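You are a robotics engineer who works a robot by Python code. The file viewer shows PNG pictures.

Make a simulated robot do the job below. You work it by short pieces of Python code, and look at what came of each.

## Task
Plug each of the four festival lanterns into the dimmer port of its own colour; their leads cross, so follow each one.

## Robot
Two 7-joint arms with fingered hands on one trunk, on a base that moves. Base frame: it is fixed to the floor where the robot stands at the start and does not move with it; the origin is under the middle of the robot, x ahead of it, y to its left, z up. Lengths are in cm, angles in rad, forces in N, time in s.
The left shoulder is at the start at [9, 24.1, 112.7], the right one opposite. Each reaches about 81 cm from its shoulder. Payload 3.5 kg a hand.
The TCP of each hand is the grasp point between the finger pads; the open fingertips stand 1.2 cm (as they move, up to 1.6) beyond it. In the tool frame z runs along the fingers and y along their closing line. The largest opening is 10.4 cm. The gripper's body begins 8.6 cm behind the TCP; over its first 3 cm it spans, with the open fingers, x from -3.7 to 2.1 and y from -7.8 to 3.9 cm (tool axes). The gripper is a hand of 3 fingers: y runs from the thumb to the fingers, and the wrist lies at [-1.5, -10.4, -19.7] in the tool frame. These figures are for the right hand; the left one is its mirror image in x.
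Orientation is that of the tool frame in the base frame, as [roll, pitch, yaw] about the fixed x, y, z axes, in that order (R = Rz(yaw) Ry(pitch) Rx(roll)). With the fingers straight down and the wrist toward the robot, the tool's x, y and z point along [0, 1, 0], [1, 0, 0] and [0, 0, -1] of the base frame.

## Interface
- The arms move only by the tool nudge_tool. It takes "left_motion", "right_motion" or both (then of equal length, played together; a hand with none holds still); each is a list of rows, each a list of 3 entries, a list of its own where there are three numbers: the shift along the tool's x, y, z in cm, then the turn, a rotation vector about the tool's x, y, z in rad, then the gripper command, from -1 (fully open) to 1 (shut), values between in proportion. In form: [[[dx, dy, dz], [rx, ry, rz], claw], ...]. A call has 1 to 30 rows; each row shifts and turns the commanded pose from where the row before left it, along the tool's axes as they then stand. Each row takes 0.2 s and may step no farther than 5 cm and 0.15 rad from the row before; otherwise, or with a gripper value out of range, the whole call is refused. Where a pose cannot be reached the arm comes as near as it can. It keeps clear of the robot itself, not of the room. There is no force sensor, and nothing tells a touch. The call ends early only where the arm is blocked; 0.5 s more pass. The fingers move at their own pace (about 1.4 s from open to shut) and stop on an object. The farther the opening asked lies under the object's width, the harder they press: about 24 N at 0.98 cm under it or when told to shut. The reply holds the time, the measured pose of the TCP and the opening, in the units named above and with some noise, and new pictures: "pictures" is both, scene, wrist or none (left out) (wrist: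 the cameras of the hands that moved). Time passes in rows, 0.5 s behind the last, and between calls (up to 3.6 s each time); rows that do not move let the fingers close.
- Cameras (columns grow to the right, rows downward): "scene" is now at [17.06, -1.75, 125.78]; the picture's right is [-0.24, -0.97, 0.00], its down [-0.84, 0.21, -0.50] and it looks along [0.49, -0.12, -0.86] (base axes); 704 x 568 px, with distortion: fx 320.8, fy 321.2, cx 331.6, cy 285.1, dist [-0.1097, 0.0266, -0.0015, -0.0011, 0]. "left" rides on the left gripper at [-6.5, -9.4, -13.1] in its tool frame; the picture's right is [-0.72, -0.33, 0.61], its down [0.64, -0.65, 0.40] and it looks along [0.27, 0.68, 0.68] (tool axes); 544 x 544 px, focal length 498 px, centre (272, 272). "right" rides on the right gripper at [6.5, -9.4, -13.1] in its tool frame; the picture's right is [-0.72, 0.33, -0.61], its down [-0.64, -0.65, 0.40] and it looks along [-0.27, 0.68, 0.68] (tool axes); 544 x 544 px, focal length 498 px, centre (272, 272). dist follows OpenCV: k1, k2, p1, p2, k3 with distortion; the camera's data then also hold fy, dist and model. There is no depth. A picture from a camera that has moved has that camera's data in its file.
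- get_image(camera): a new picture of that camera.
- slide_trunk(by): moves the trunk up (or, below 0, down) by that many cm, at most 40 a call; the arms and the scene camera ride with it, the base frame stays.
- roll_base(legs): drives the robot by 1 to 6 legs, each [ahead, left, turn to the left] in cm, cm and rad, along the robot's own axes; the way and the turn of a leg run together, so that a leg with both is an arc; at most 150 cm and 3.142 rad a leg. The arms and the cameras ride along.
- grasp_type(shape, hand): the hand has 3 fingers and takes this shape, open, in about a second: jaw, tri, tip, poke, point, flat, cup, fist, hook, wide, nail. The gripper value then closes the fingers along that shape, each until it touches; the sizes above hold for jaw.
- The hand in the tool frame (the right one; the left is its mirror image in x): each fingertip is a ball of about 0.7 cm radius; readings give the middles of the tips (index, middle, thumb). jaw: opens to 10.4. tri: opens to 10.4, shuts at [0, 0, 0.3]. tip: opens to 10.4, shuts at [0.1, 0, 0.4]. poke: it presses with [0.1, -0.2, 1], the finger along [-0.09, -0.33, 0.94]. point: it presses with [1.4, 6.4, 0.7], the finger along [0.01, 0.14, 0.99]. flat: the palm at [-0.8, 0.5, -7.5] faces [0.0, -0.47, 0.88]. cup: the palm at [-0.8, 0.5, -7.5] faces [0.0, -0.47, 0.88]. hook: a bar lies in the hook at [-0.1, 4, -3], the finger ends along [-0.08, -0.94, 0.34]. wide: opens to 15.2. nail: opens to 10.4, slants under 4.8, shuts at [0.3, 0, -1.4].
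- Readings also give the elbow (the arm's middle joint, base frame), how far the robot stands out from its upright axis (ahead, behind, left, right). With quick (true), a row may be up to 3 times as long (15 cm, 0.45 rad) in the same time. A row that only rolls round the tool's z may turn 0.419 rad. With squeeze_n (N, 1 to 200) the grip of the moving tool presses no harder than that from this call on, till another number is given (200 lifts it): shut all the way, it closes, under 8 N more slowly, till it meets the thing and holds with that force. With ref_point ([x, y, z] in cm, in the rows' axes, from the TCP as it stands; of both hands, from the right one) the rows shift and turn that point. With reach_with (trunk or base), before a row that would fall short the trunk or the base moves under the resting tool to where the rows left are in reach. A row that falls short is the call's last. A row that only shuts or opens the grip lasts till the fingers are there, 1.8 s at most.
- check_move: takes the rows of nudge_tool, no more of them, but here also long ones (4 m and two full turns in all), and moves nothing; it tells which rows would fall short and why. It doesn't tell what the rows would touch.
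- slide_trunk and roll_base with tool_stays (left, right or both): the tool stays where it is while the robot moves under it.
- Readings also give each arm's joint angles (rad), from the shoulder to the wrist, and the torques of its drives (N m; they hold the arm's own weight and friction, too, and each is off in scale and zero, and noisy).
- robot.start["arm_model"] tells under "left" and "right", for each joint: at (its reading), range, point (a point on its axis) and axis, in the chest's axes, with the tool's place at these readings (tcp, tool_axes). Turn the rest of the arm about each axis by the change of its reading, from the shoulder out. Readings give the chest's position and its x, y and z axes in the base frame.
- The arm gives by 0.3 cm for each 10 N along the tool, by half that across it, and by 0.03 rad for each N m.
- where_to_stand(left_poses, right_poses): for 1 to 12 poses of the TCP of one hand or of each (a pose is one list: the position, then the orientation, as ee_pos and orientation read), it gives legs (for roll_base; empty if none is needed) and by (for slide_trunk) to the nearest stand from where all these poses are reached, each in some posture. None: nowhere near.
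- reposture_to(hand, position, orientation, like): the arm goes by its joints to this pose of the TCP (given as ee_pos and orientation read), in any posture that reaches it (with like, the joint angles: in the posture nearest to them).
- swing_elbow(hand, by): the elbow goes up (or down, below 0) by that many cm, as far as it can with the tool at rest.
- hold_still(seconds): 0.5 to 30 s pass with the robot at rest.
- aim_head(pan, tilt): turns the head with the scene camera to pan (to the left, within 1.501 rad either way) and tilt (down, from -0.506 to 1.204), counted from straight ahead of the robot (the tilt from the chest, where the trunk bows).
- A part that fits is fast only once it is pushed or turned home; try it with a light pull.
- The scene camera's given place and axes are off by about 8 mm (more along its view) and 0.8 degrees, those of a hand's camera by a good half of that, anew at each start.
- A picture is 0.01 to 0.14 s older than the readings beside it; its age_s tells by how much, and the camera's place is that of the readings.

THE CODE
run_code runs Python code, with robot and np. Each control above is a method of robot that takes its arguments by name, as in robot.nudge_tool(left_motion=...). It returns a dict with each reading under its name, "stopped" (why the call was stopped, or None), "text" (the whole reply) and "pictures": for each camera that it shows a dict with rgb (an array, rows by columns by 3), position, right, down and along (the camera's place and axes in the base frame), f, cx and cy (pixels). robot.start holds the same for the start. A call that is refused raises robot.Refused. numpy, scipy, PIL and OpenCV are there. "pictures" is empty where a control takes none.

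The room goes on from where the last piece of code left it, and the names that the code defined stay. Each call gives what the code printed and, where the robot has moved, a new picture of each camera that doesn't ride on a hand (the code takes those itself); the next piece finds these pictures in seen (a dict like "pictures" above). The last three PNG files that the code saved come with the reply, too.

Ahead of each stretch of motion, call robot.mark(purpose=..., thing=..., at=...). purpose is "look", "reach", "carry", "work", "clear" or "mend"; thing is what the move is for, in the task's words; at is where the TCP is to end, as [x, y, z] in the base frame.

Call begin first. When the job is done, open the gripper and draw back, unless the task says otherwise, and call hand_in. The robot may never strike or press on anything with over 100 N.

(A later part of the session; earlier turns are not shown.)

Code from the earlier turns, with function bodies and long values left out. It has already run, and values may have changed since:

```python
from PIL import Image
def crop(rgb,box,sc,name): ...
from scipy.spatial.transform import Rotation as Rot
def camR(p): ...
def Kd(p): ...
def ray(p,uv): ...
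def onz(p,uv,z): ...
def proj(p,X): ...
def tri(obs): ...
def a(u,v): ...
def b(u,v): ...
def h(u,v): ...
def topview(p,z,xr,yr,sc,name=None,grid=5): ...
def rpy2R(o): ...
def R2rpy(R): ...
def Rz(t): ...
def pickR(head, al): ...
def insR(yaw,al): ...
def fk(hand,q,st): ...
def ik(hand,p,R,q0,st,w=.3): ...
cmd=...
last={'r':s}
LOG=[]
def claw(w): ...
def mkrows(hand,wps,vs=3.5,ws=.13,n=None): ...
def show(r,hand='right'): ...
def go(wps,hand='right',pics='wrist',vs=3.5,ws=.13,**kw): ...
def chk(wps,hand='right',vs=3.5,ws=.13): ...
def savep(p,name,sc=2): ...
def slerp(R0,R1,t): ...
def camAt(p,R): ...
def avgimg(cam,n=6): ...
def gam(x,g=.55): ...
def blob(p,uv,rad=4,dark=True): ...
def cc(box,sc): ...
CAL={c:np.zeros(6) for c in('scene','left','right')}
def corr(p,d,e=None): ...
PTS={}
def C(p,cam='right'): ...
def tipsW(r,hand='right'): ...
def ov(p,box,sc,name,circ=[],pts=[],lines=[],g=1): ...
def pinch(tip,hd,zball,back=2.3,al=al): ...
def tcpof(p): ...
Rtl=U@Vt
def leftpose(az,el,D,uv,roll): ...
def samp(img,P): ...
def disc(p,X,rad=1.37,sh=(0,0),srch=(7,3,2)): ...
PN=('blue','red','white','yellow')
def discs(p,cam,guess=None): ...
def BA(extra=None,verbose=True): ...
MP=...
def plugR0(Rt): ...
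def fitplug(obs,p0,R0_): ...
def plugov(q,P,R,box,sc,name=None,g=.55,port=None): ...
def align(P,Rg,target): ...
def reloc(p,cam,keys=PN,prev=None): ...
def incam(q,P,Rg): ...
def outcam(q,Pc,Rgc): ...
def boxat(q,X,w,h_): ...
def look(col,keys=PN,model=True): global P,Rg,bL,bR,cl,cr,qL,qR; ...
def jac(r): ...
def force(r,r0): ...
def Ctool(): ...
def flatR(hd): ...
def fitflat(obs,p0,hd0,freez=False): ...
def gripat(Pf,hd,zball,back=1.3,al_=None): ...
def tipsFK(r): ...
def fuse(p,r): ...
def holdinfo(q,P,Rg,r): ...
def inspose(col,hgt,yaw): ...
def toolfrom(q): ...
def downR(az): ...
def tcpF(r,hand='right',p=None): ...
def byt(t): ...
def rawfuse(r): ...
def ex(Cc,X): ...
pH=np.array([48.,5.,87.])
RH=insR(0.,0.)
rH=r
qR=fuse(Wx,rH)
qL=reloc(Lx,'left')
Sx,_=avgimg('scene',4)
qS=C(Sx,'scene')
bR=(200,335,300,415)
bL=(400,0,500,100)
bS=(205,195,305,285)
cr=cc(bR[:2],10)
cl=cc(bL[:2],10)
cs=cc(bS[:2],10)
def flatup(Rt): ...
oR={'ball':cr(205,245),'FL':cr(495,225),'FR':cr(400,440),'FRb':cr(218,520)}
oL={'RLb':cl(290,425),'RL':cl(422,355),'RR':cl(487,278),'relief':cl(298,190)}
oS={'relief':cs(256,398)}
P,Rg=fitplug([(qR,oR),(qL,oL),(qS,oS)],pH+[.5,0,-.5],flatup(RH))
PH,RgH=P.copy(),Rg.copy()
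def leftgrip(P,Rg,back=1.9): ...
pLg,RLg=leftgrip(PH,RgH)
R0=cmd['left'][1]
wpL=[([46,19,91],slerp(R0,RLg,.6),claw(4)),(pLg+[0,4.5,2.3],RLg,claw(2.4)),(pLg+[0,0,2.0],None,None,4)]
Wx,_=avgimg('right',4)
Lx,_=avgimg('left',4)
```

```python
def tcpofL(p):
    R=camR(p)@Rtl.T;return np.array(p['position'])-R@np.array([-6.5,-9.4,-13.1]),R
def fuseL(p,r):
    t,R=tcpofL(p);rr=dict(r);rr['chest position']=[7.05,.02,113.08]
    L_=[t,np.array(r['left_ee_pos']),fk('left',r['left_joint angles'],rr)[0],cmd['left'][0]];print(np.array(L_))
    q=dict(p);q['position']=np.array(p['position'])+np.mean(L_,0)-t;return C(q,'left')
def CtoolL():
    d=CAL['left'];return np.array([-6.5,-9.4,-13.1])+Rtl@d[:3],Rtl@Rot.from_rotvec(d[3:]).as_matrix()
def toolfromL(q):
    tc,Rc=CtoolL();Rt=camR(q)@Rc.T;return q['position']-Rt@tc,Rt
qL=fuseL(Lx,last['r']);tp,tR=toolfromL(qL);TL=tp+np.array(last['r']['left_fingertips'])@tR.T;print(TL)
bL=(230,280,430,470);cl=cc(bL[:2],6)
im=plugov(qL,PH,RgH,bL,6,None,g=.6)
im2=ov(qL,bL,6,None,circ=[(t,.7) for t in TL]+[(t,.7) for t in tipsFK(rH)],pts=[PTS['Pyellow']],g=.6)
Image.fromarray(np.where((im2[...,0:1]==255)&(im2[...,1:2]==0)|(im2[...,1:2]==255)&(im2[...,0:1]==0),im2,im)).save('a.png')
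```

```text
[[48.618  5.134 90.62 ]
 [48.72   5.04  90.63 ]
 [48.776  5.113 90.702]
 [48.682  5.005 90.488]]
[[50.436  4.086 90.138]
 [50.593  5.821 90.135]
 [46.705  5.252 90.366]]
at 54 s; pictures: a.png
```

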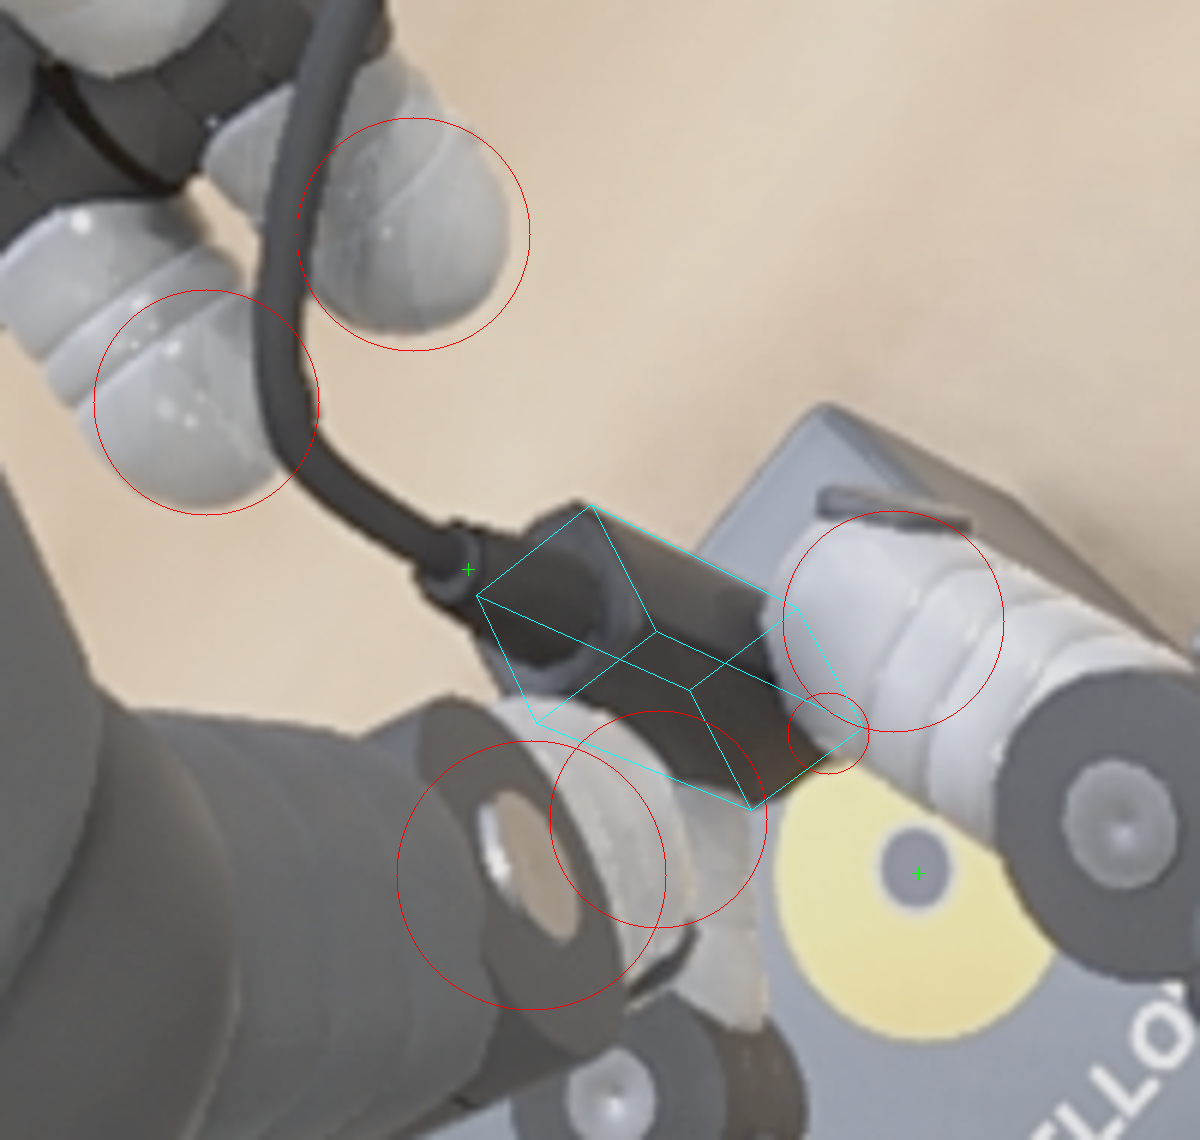

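```python
pLg2=pLg-.15*RLg[:,1]+[0,-.03,-.08]
r=go([(pLg2,None,claw(2.0),3)],'left')
La,_=avgimg('left',3)
r=go([(None,None,1.,1),(None,None,1.,3)],'left',squeeze_n=12);print(r['right_fingertips'])
Lb,_=avgimg('left',3);Wx,_=avgimg('right',3)
ov(La,bL,5.5,'a.png',g=.6);ov(Lb,bL,5.5,'b.png',g=.6);ov(Wx,(190,320,390,500),6,'c.png',g=.6);
```

```text
t 54.9 stopped None pos [48.4   5.17 88.59] err [-0.133  0.188  0.176] rot err [ 0.002 -0.001 -0.002]
 w 2.25 tips [[-0.92, 1.69, 0.24], [0.97, 1.74, 0.33], [-0.08, -1.68, 0.33]] elbow [35.06, 33.25, 100.35] chest [7.09, -0.01, 113.03]
 q [1.283, 0.386, -1.201, 2.061, 0.606, -1.826, 1.279] tau [10.78, 0.19, 5.13, 2.07, -0.41, 0.07, 0.07]
t 56.7 stopped None pos [48.42  5.17 88.6 ] err [-0.113  0.188  0.186] rot err [ 0.002 -0.001 -0.002]
 w 0.26 tips [[-1.05, 0.76, 0.44], [0.85, 0.68, 0.37], [0.09, -1.03, 0.31]] elbow [35.16, 32.95, 100.1] chest [7.09, -0.01, 113.03]
 q [1.283, 0.386, -1.201, 2.061, 0.606, -1.826, 1.279] tau [10.52, -0.47, 4.82, 2.32, -0.25, 0.08, 0.07]
[[0.08, 1.06, 0.35], [-0.9, -0.25, -5.95], [0.12, -0.97, 0.37]]
at 57 s; pictures: scene, a.png, b.png, c.png
```

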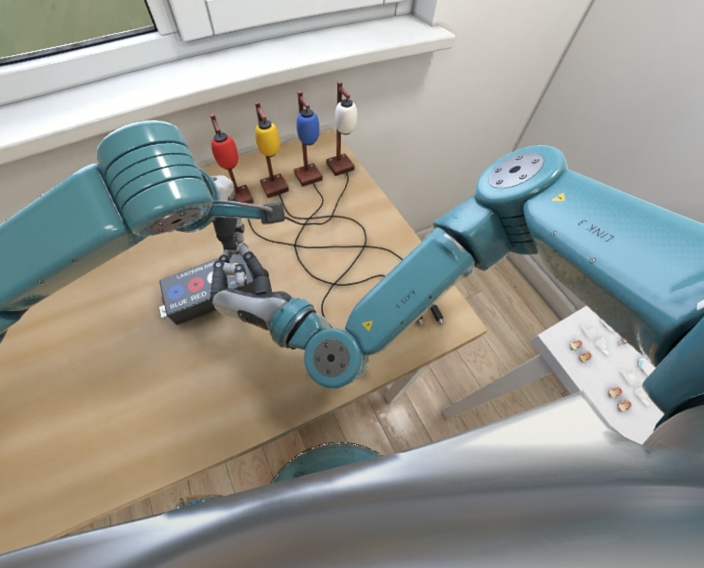

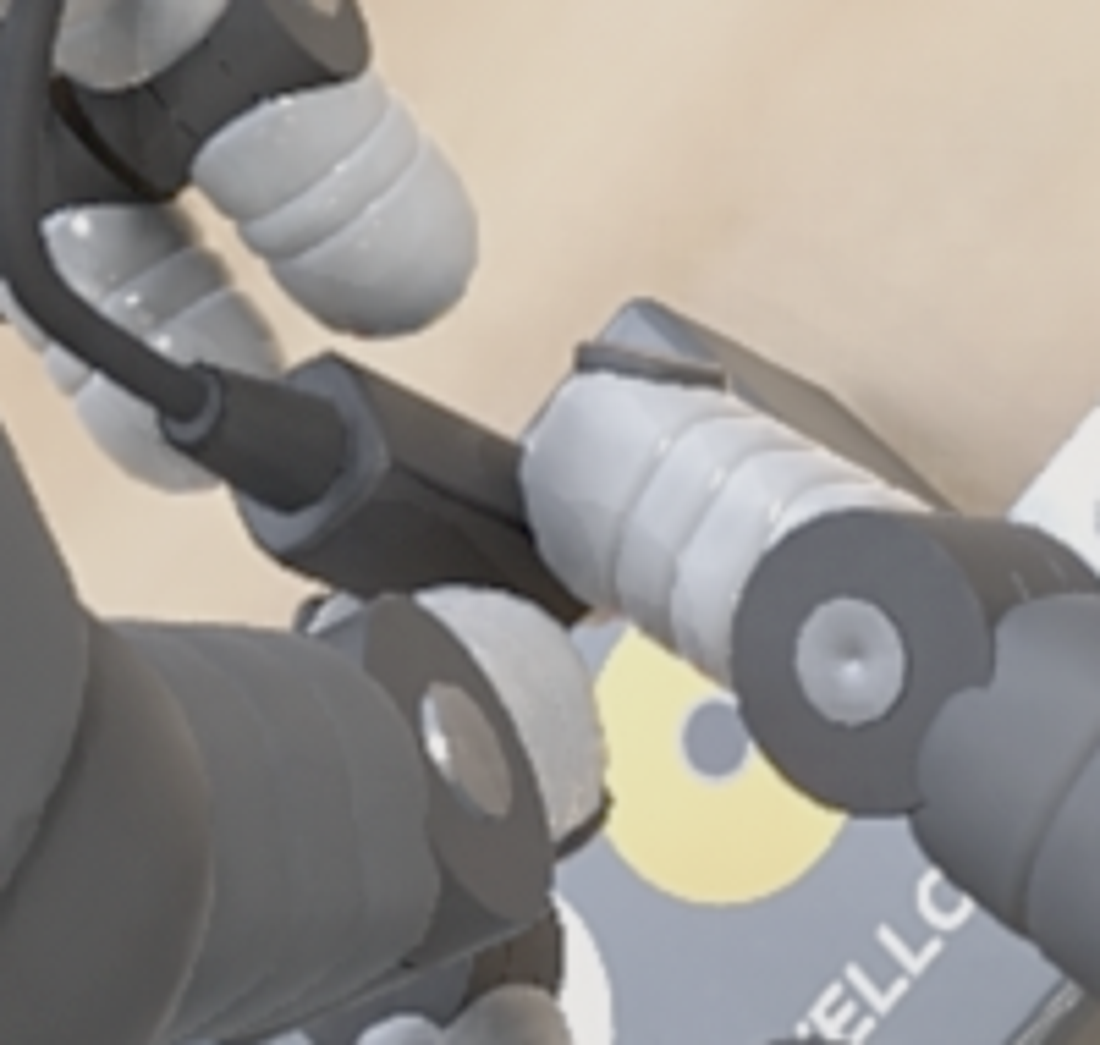

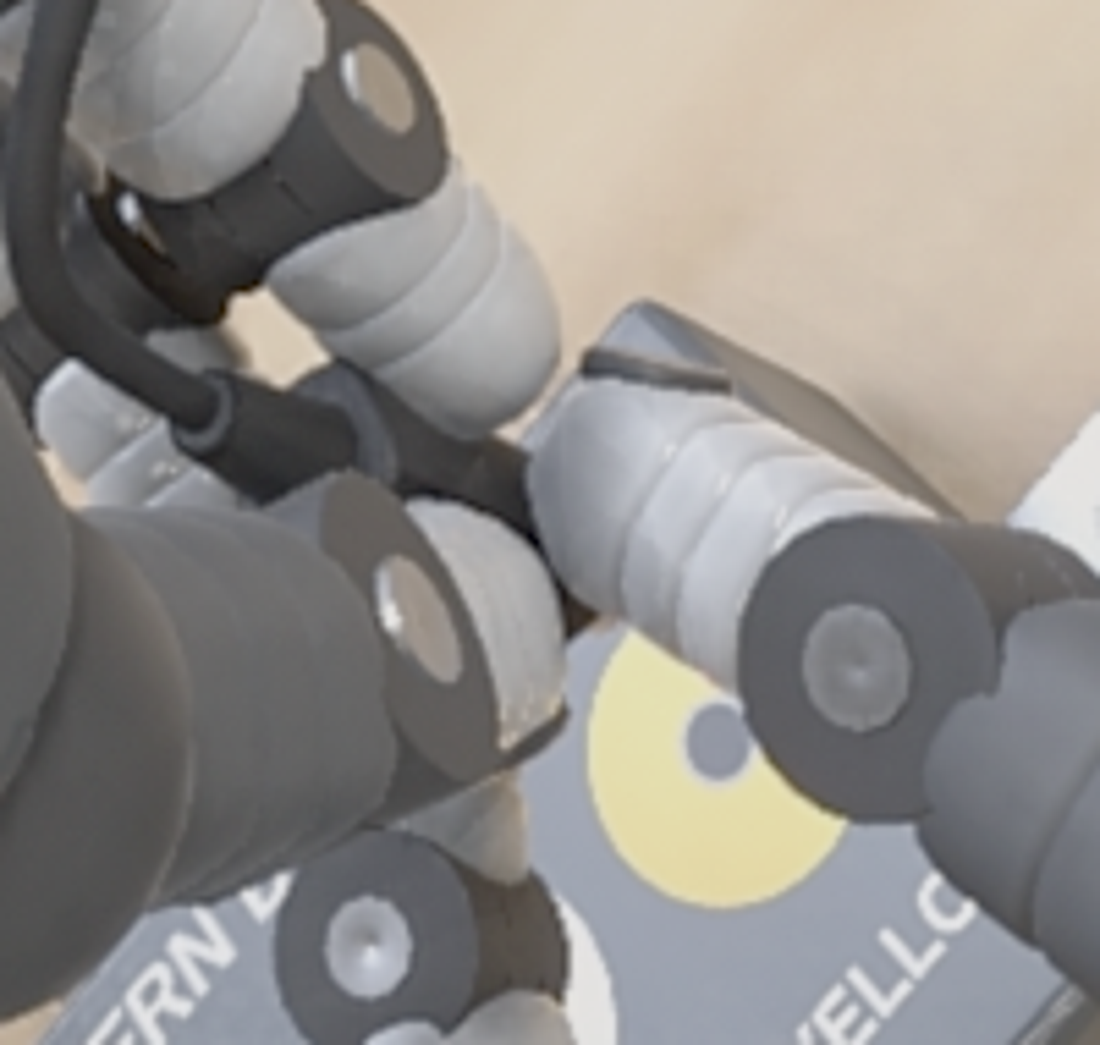

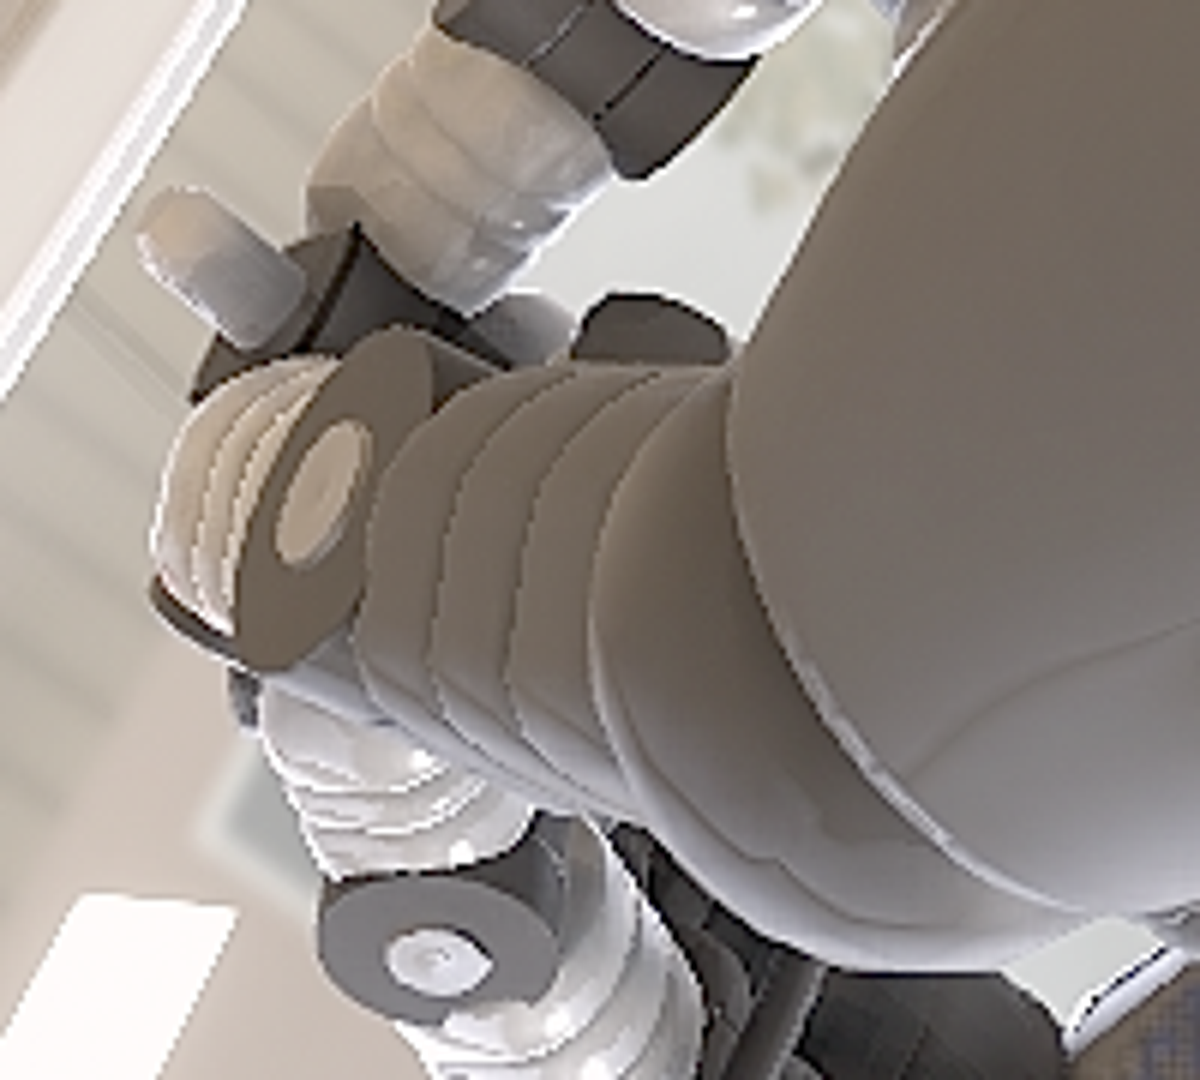

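```python
pV=np.array([44.5,-2,85.]);RV=insR(np.radians(10),np.radians(25))
robot.mark(purpose='clear',thing="white lantern's plug",at=pV.tolist())
c0=cmd['right'][0].copy()
wp=[(None,None,claw(2.2),2),(None,None,None,1),(c0+[-3,0,-.5],None,None,2),(pV,RV,None,4)]
chk(wp)
r=go(wp);print(r['left_fingertips']);rV=r
Wx,_=avgimg('right',4);Lx,_=avgimg('left',4);savep(Wx,'right.png');savep(Lx,'left.png')
```

```text
9 every row is in reach
right fingertips at the last pose, as now bent (base frame): [[44.5, -0.9, 84.6], [39.6, -3.2, 88.2], [44.8, -3.0, 84.7]]
t 59.8 stopped None pos [44.38 -2.08 84.88] err [-0.12 -0.08 -0.12] rot err [0.    0.001 0.003]
 w 2.34 tips [[0.13, 1.86, 0.46], [-0.8, -0.37, -4.77], [-0.01, -2.02, 0.26]] elbow [34.28, -39.64, 106.97] chest [7.04, -0.05, 113.12]
 q [1.613, 0.623, -2.204, 2.314, -0.494, -0.923, 0.539] tau [10.51, 0.25, 4.65, 2.69, -0.54, -0.25, 0.17]
[[-1.05, 0.76, 0.44], [0.85, 0.68, 0.37], [0.09, -1.03, 0.31]]
at 60 s; pictures: scene, right.png, left.png
```

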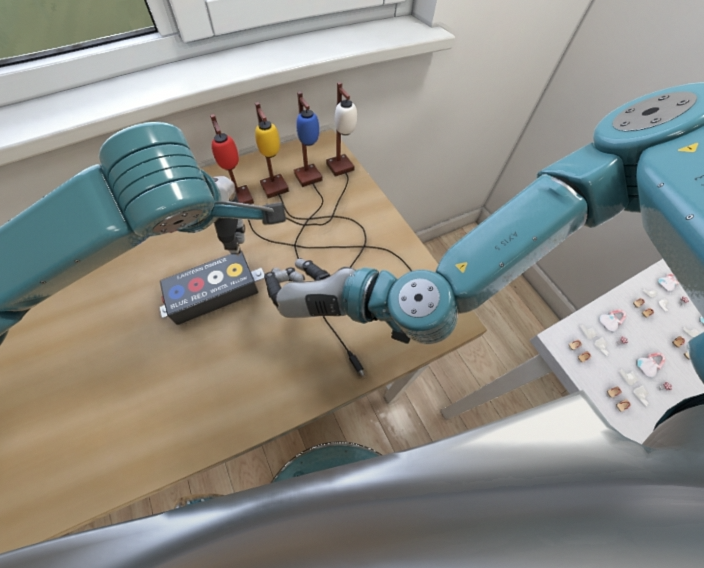

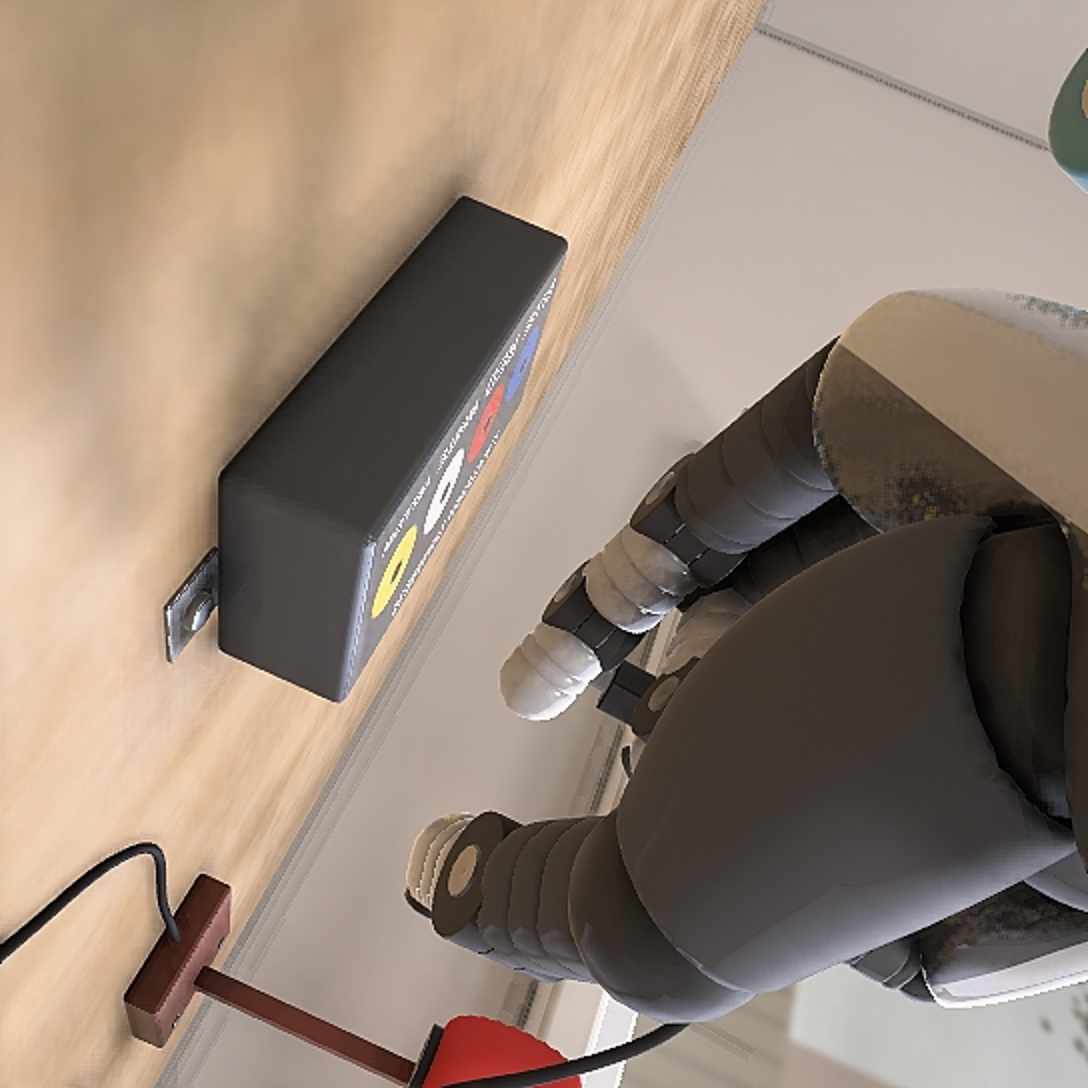

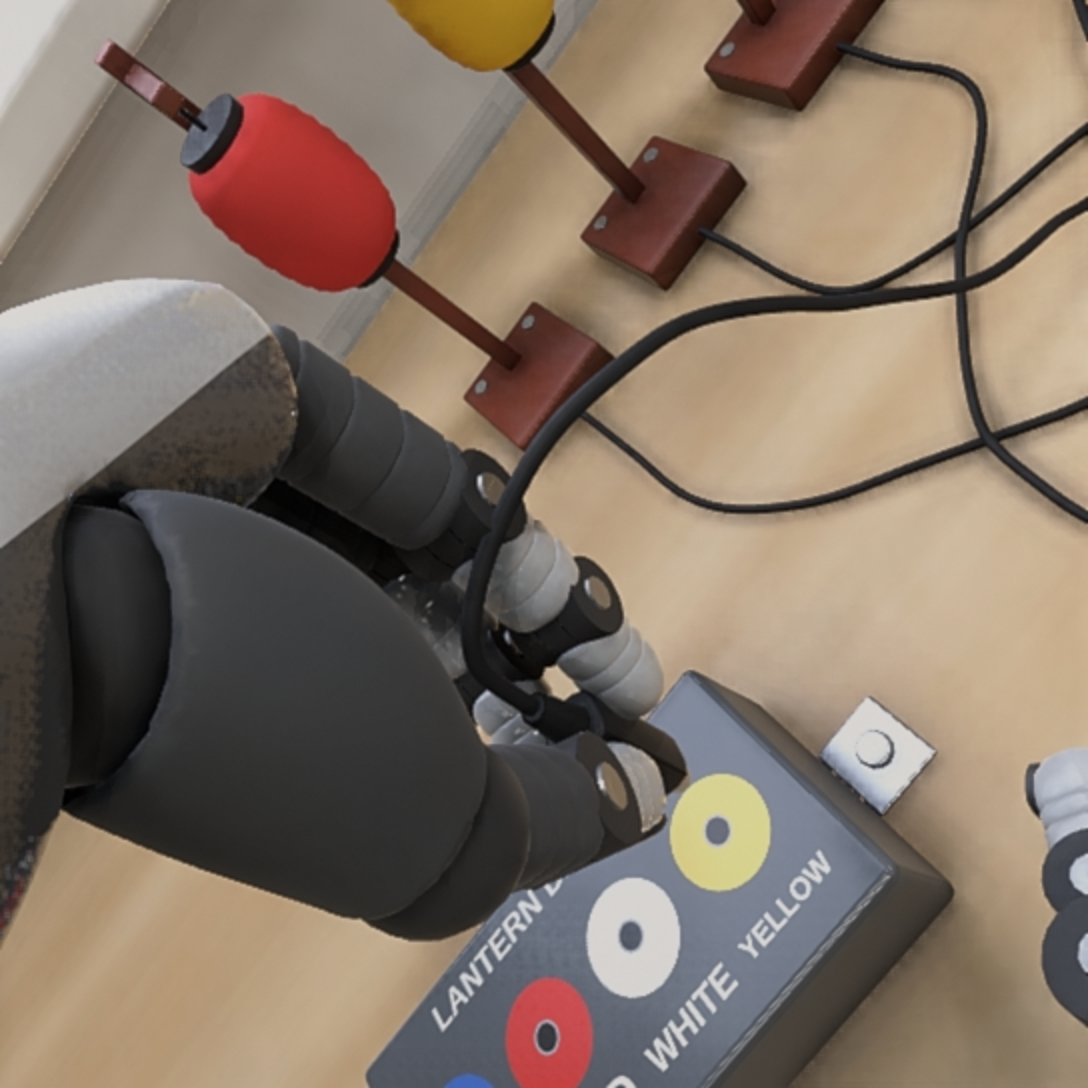

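```python
rLg=[x for x in LOG if abs(x['time']-56.7)<.06][0]
qL=fuseL(Lx,rV);HOLDL=incam(qL,PH,RgH)
def alignL(P,Rg,target,yaw=0.):
    ax=Rg[:,2];v=np.cross(ax,[0,0,-1.]);Q=Rz(yaw)@Rot.from_rotvec(v/np.linalg.norm(v)*np.arcsin(np.linalg.norm(v))).as_matrix()
    tip=P+Rg@MP['tip'];return target+Q@(cmd['left'][0]-tip),Q@cmd['left'][1]
p1,R1=alignL(PH,RgH,PTS['Pwhite']+[0,0,.8]);print(p1)
robot.mark(purpose='carry',thing="white lantern's plug",at=p1.tolist())
r=go([(p1+[0,-.3,1.2],R1,None,4),(p1,None,None,2)],'left');rrefL=r
def lookL(col,keys=PN,keysR=None):
    global qR,qL,P,Rg,cr,cl,bR,bL
    qR=reloc(avgimg('right')[0],'right',keysR or keys);qL=reloc(avgimg('left')[0],'left',keys)
    P,Rg=outcam(qL,*HOLDL);port=PTS['P'+col]
    print('tip-port',P+Rg@MP['tip']-port,'axis',Rg[:,2])
    bR=boxat(qR,P+[0,0,.5],110,90);bL=boxat(qL,P+[0,0,1],130,110);cr=cc(bR[:2],10);cl=cc(bL[:2],8)
    plugov(qR,P,Rg,bR,10,'a.png',port=port);plugov(qL,P,Rg,bL,8,'b.png',port=port)
lookL('white')
```

```text
[[48.554  5.083 88.529]
 [48.46   4.93  88.58 ]
 [48.558  4.998 88.413]
 [48.533  4.982 88.414]]
[48.939 10.26  83.932]
t 61.5 stopped None pos [49.03 10.35 84.03] err [0.091 0.09  0.098] rot err [-0.    -0.003  0.001]
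 w 0.25 tips [[-1.0, 0.73, 0.45], [0.85, 0.68, 0.37], [0.09, -1.03, 0.31]] elbow [31.29, 38.56, 98.49] chest [7.05, -0.06, 113.07]
 q [1.168, 0.602, -1.234, 2.135, 0.508, -1.623, 1.264] tau [9.37, 0.67, 4.89, 2.2, -0.54, 0.17, 0.04]
right reloc [-0.     0.017 -0.018] {'blue': np.float64(0.75), 'red': np.float64(0.8), 'white': np.float64(0.92), 'yellow': np.float64(1.0)} [-0.1  0.1  0.1 -0.1  0.1 -0.1 -0.1  0.1]
left reloc [-0.061  0.032  0.013] {'blue': np.float64(0.8), 'red': np.float64(0.8), 'white': np.float64(0.85), 'yellow': np.float64(0.98)} [ 0.2  0.2  0.  -0.1 -0.2  0.  -0.  -0.1]
tip-port [-0.019  0.116  0.866] axis [ 0.002 -0.003 -1.   ]
at 62 s; pictures: scene, a.png, b.png
```

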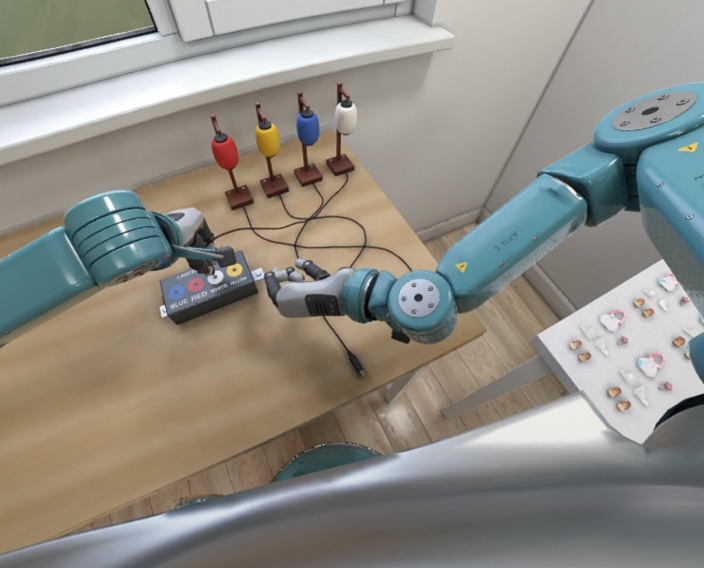

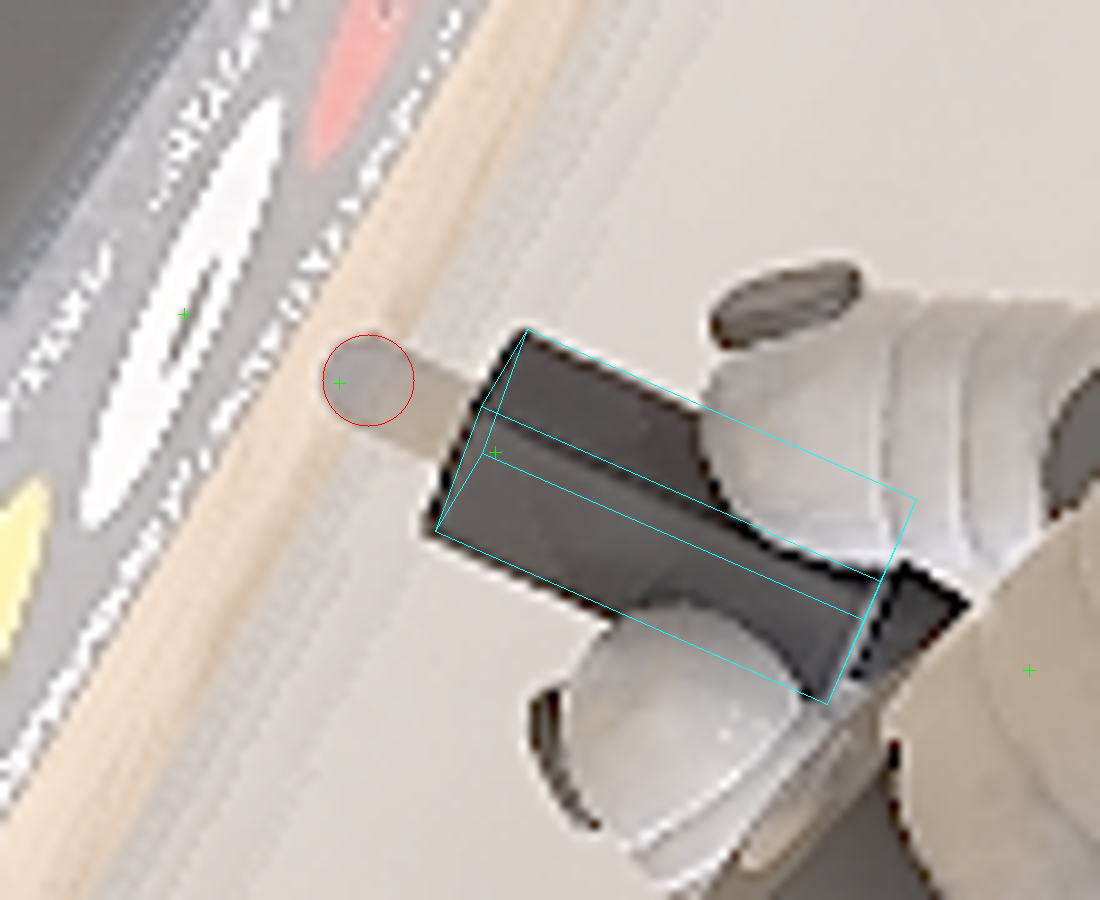

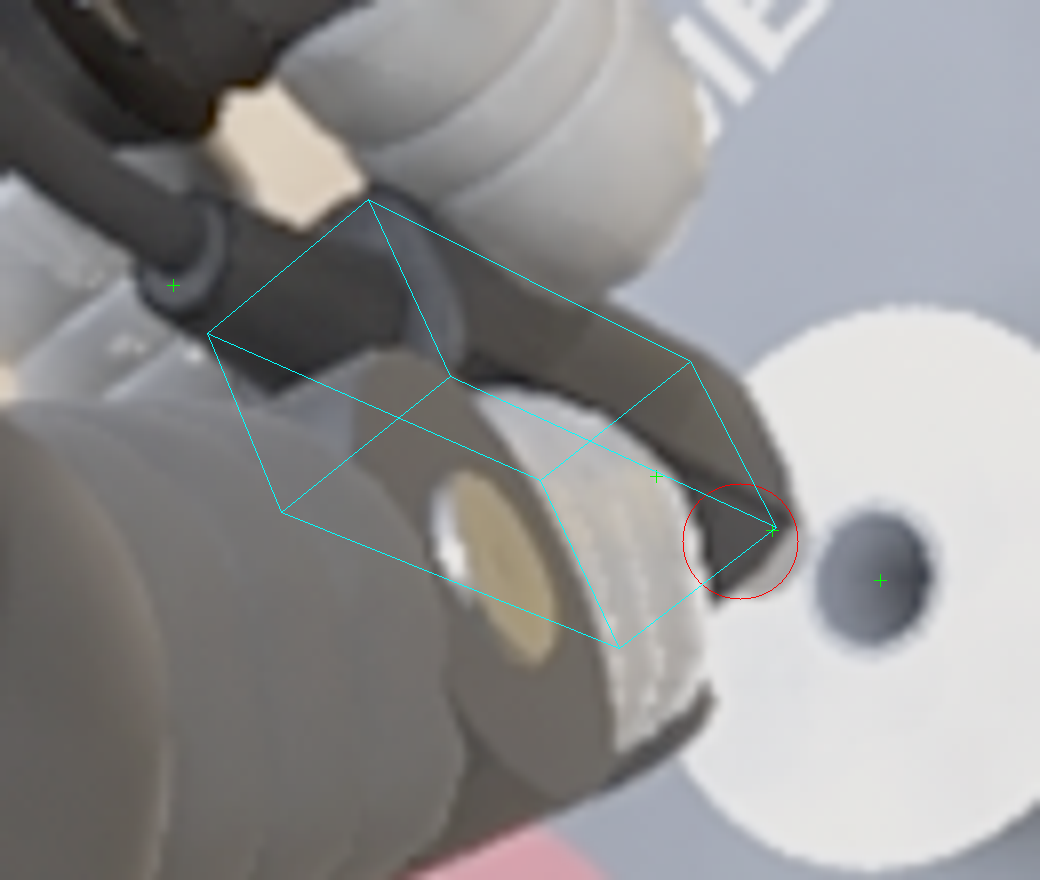

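```python
oR={'ball':cr(366,381),'FL':cr(522,328),'FR':cr(480,412),'FRb':cr(425,528),'RRb':cr(822,703),'RR':cr(872,585)}
oL={'RRb':cl(378,182),'RR':cl(462,365),'FRb':cl(708,352),'FR':cl(797,520),'relief':cl(183,255)}
P,Rg=fitplug([(qR,oR),(qL,oL)],P,Rg);print('tip-port',P+Rg@MP['tip']-PTS['Pwhite'],'axis',Rg[:,2],Rg[:,0])
HOLDL=incam(qL,P,Rg)
p1,R1=alignL(P,Rg,PTS['Pwhite']+[0,0,.15]);print(p1-cmd['left'][0])
r=go([(p1,R1,None,3)],'left');rrefL=r
lookL('white')
```

```text
res [-0.3 -0.   0.2  0.4 -0.3 -0.3  0.3  0.6 -0.4  1.   0.3  0.6  0.4  0.3 -0.2 -0.7  0.2  0.5 -0.4  0.1  0.   1.3]
tip-port [-0.074  0.025  0.853] axis [-0.021 -0.007 -1.   ] [-0.999  0.04   0.021]
[ 0.008 -0.047 -0.705]
t 62.5 stopped None pos [48.89 10.16 83.3 ] err [-0.057 -0.053  0.073] rot err [-0.002 -0.     0.003]
 w 0.25 tips [[-1.0, 0.73, 0.45], [0.85, 0.68, 0.37], [0.09, -1.03, 0.31]] elbow [31.03, 38.87, 98.28] chest [7.05, -0.06, 113.07]
 q [1.152, 0.6, -1.251, 2.136, 0.464, -1.613, 1.272] tau [9.51, 1.34, 5.1, 2.32, -0.48, 0.16, 0.02]
right reloc [ 0.028  0.043 -0.339] {'blue': np.float64(0.72), 'red': np.float64(0.72), 'white': np.float64(0.97), 'yellow': np.float64(0.98)} [ 0.2 -0.6  0.1 -0.3 -0.2  0.6 -0.   0.2]
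left reloc [-0.065 -0.058  0.005] {'blue': np.float64(0.7), 'red': np.float64(0.77), 'white': np.float64(0.74), 'yellow': np.float64(0.98)} [ 0.   0.3  0.1 -0.3 -0.1 -0.  -0.1 -0. ]
tip-port [-0.066 -0.098  0.13 ] axis [-0.005 -0.004 -1.   ]
at 63 s; pictures: scene, a.png, b.png
```

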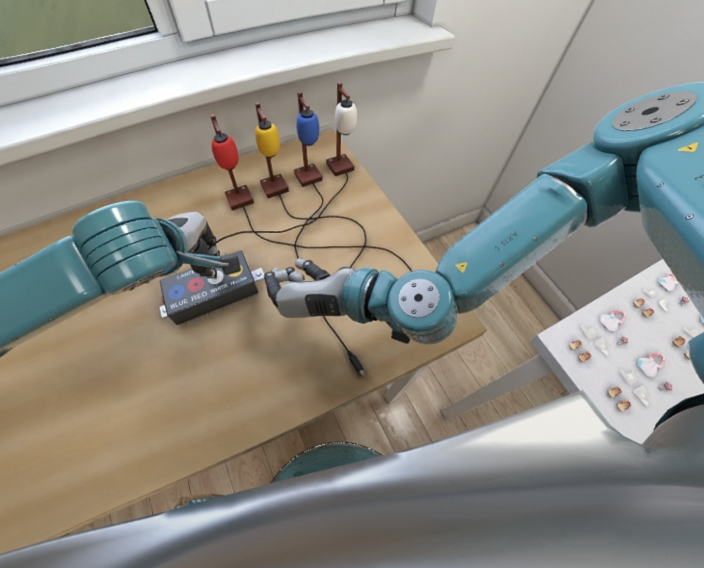

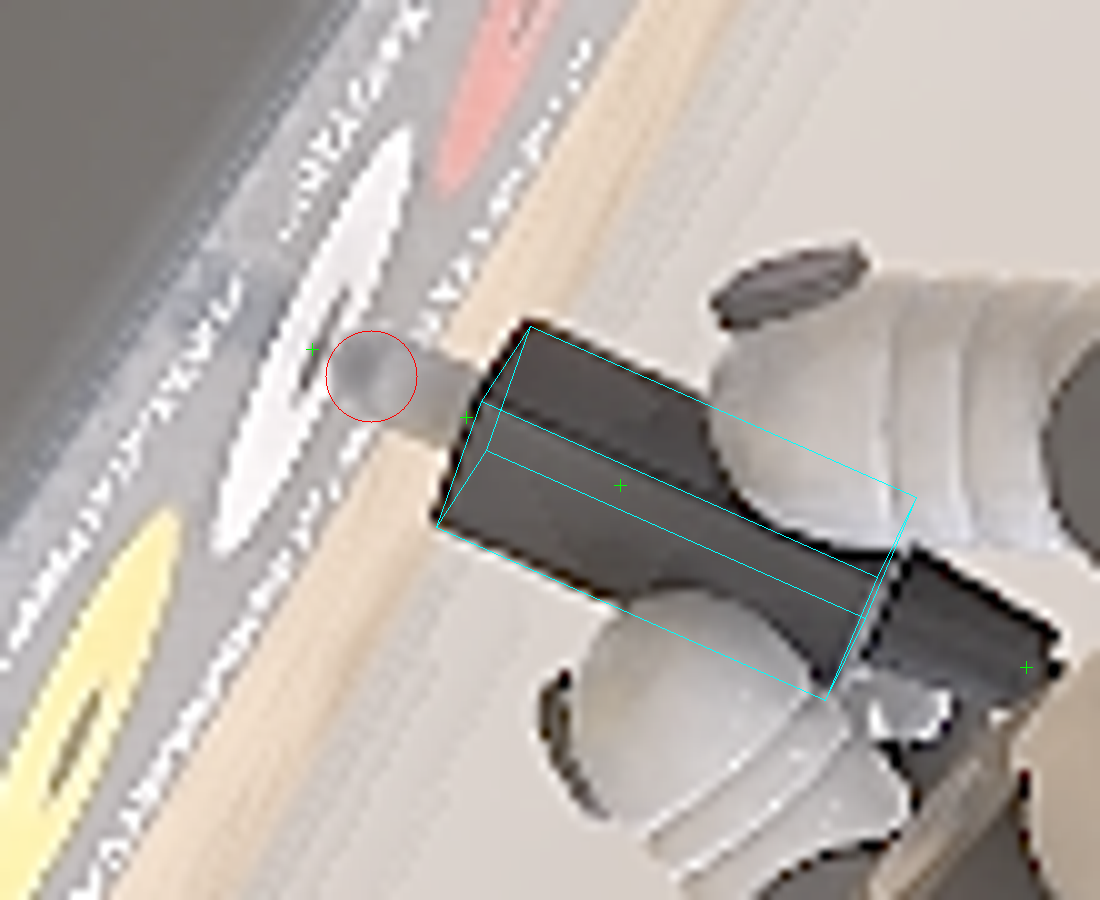

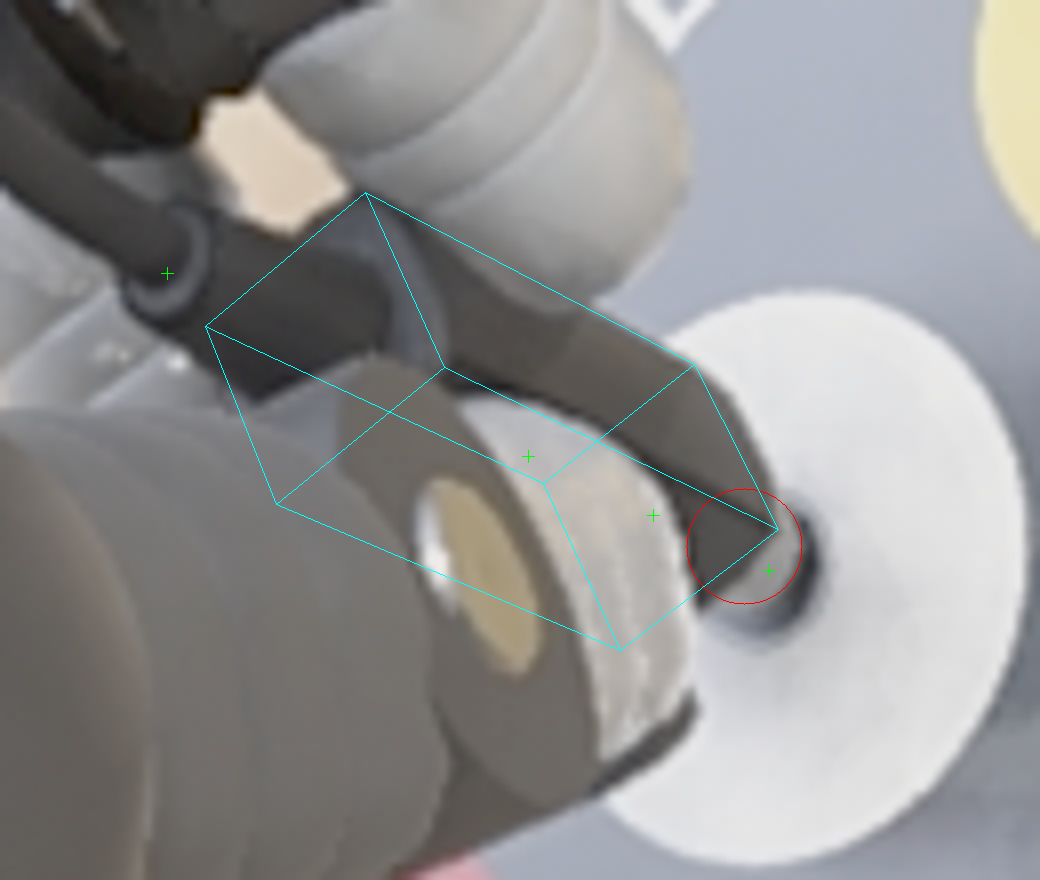

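```python
def jacL(r):
    q=np.array(r['left_joint angles']);p,R,_=fk('left',q,r);J=[]
    for i in range(7):
        d=np.zeros(7);d[i]=1e-4;J.append((fk('left',q+d,r)[0]-p)/1e-4/100)
    return np.array(J)
def forceL(r,r0): return -np.linalg.lstsq(jacL(r),np.array(r['left_joint torques'])-np.array(r0['left_joint torques']),rcond=None)[0]
robot.mark(purpose='work',thing="white lantern's plug into the white port",at=(cmd['left'][0]+[0.08,0.06,-1.2]).tolist())
c0=cmd['left'][0].copy()
r=go([(c0+[.08,.06,-.1],None,None,1),(c0+[.08,.06,-.45],None,None,2)],'left',squeeze_n=15);print('F',forceL(r,rrefL))
lookL('white')
```

```text
t 63.6 stopped None pos [48.93 10.31 83.04] err [-0.097  0.037  0.263] rot err [-0.002 -0.     0.003]
 w 0.0 tips [[-1.06, 0.88, 0.43], [0.84, 0.15, 0.18], [-0.04, -0.8, 0.28]] elbow [31.37, 38.63, 98.16] chest [7.03, -0.07, 113.08]
 q [1.145, 0.6, -1.255, 2.128, 0.456, -1.604, 1.271] tau [8.52, 1.18, 4.4, 2.09, -0.18, 0.16, 0.07]
F [0.097 0.64  2.312]
right reloc [-0.002  0.019  0.018] {'blue': np.float64(0.49), 'red': np.float64(0.79), 'white': np.float64(0.97), 'yellow': np.float64(1.0)} [ 0.  -0.  -0.1  0.1  0.1 -0.   0.  -0. ]
left reloc [ 0.037 -0.015 -0.028] {'blue': np.float64(0.75), 'red': np.float64(0.77), 'white': np.float64(0.74), 'yellow': np.float64(0.98)} [ 0.1  0.1  0.  -0.  -0.2 -0.   0.1 -0.1]
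tip-port [ 0.042 -0.077 -0.225] axis [-0.002 -0.003 -1.   ]
at 64 s; pictures: scene, a.png, b.png
```

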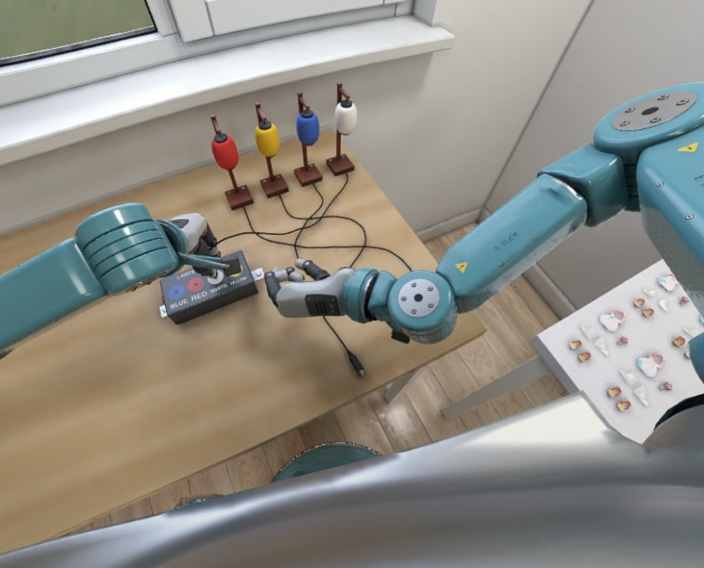

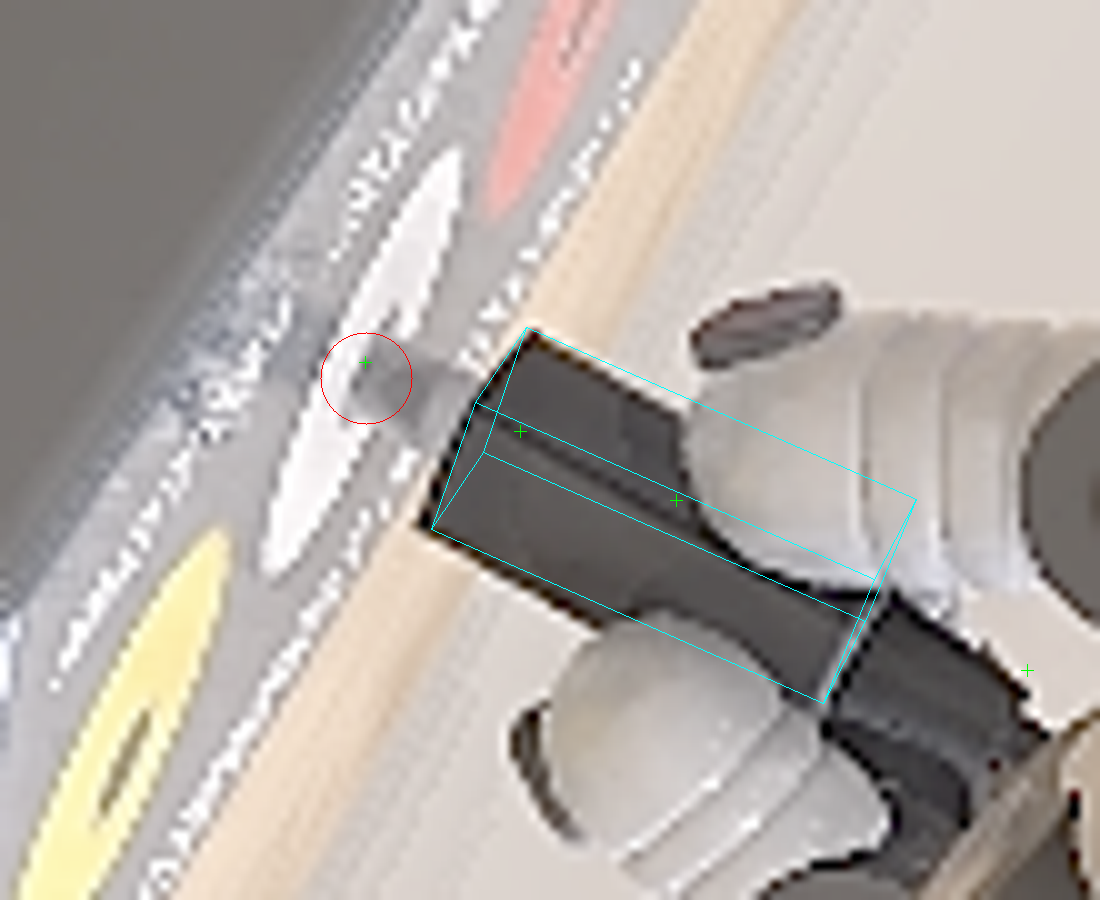

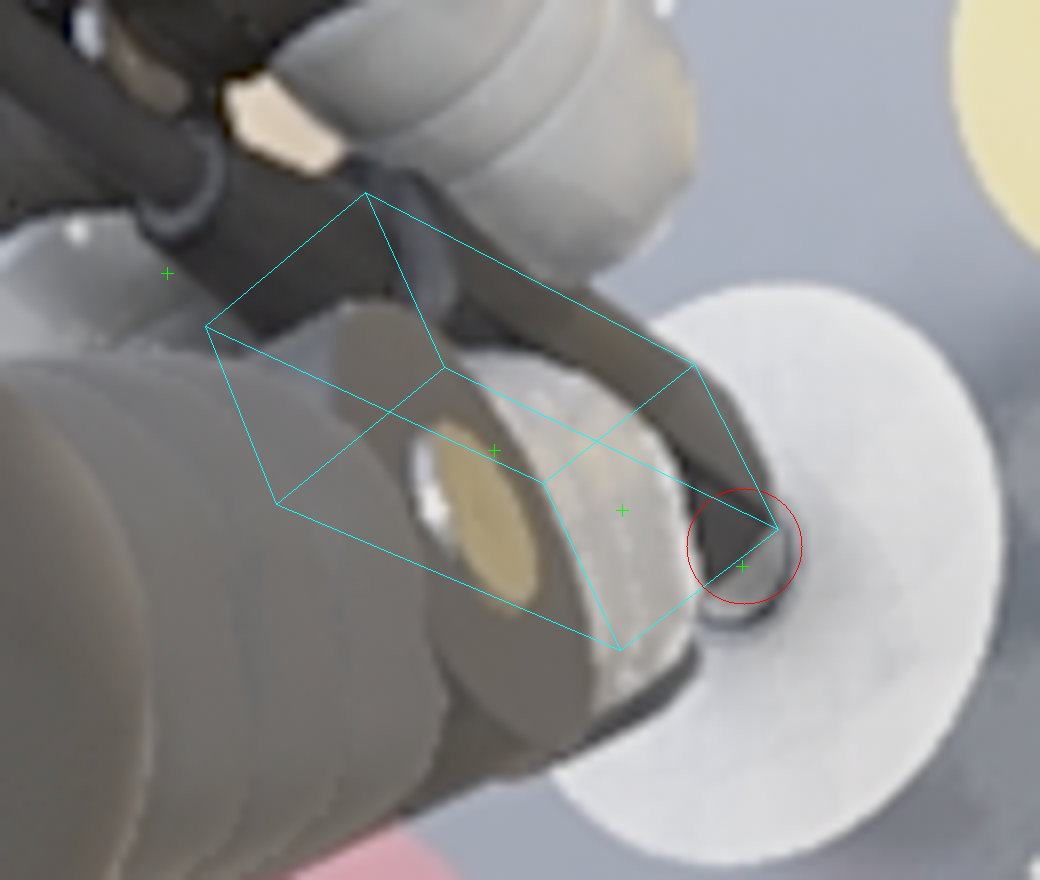

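```python
ov(qR,bR,10,'a.png',g=.6);ov(qL,bL,8,'b.png',g=.55)
oR={'FL':cr(530,330),'FR':cr(473,413),'FRb':cr(418,525),'RRb':cr(805,715),'RR':cr(862,615)}
oL={'RRb':cl(385,155),'RR':cl(452,318),'FRb':cl(695,358),'FR':cl(783,520),'relief':cl(180,183)}
P,Rg=fitplug([(qR,oR),(qL,oL)],P,Rg);print('tip-port',P+Rg@MP['tip']-PTS['Pwhite'],'axis',Rg[:,2],Rg[:,0])
tp,tR=toolfromL(qL);TL=tp+np.array(last['r']['left_fingertips'])@tR.T
for t in TL: print(Rg.T@(t-P))
```

```text
res [ 0.2  0.4  0.  -0.5  0.4  0.5 -0.4  1.7 -0.3 -0.1 -0.6 -0.7  0.2 -0.3  0.7  0.5 -0.4  0.1  0.2  2.9]
tip-port [-0.002 -0.056 -0.222] axis [-0.06   0.041 -0.997] [-0.998  0.028  0.061]
[-0.623 -0.908 -1.864]
[ 0.091  1.01  -1.989]
[ 1.045  0.142 -1.838]
at 64 s; pictures: a.png, b.png
```

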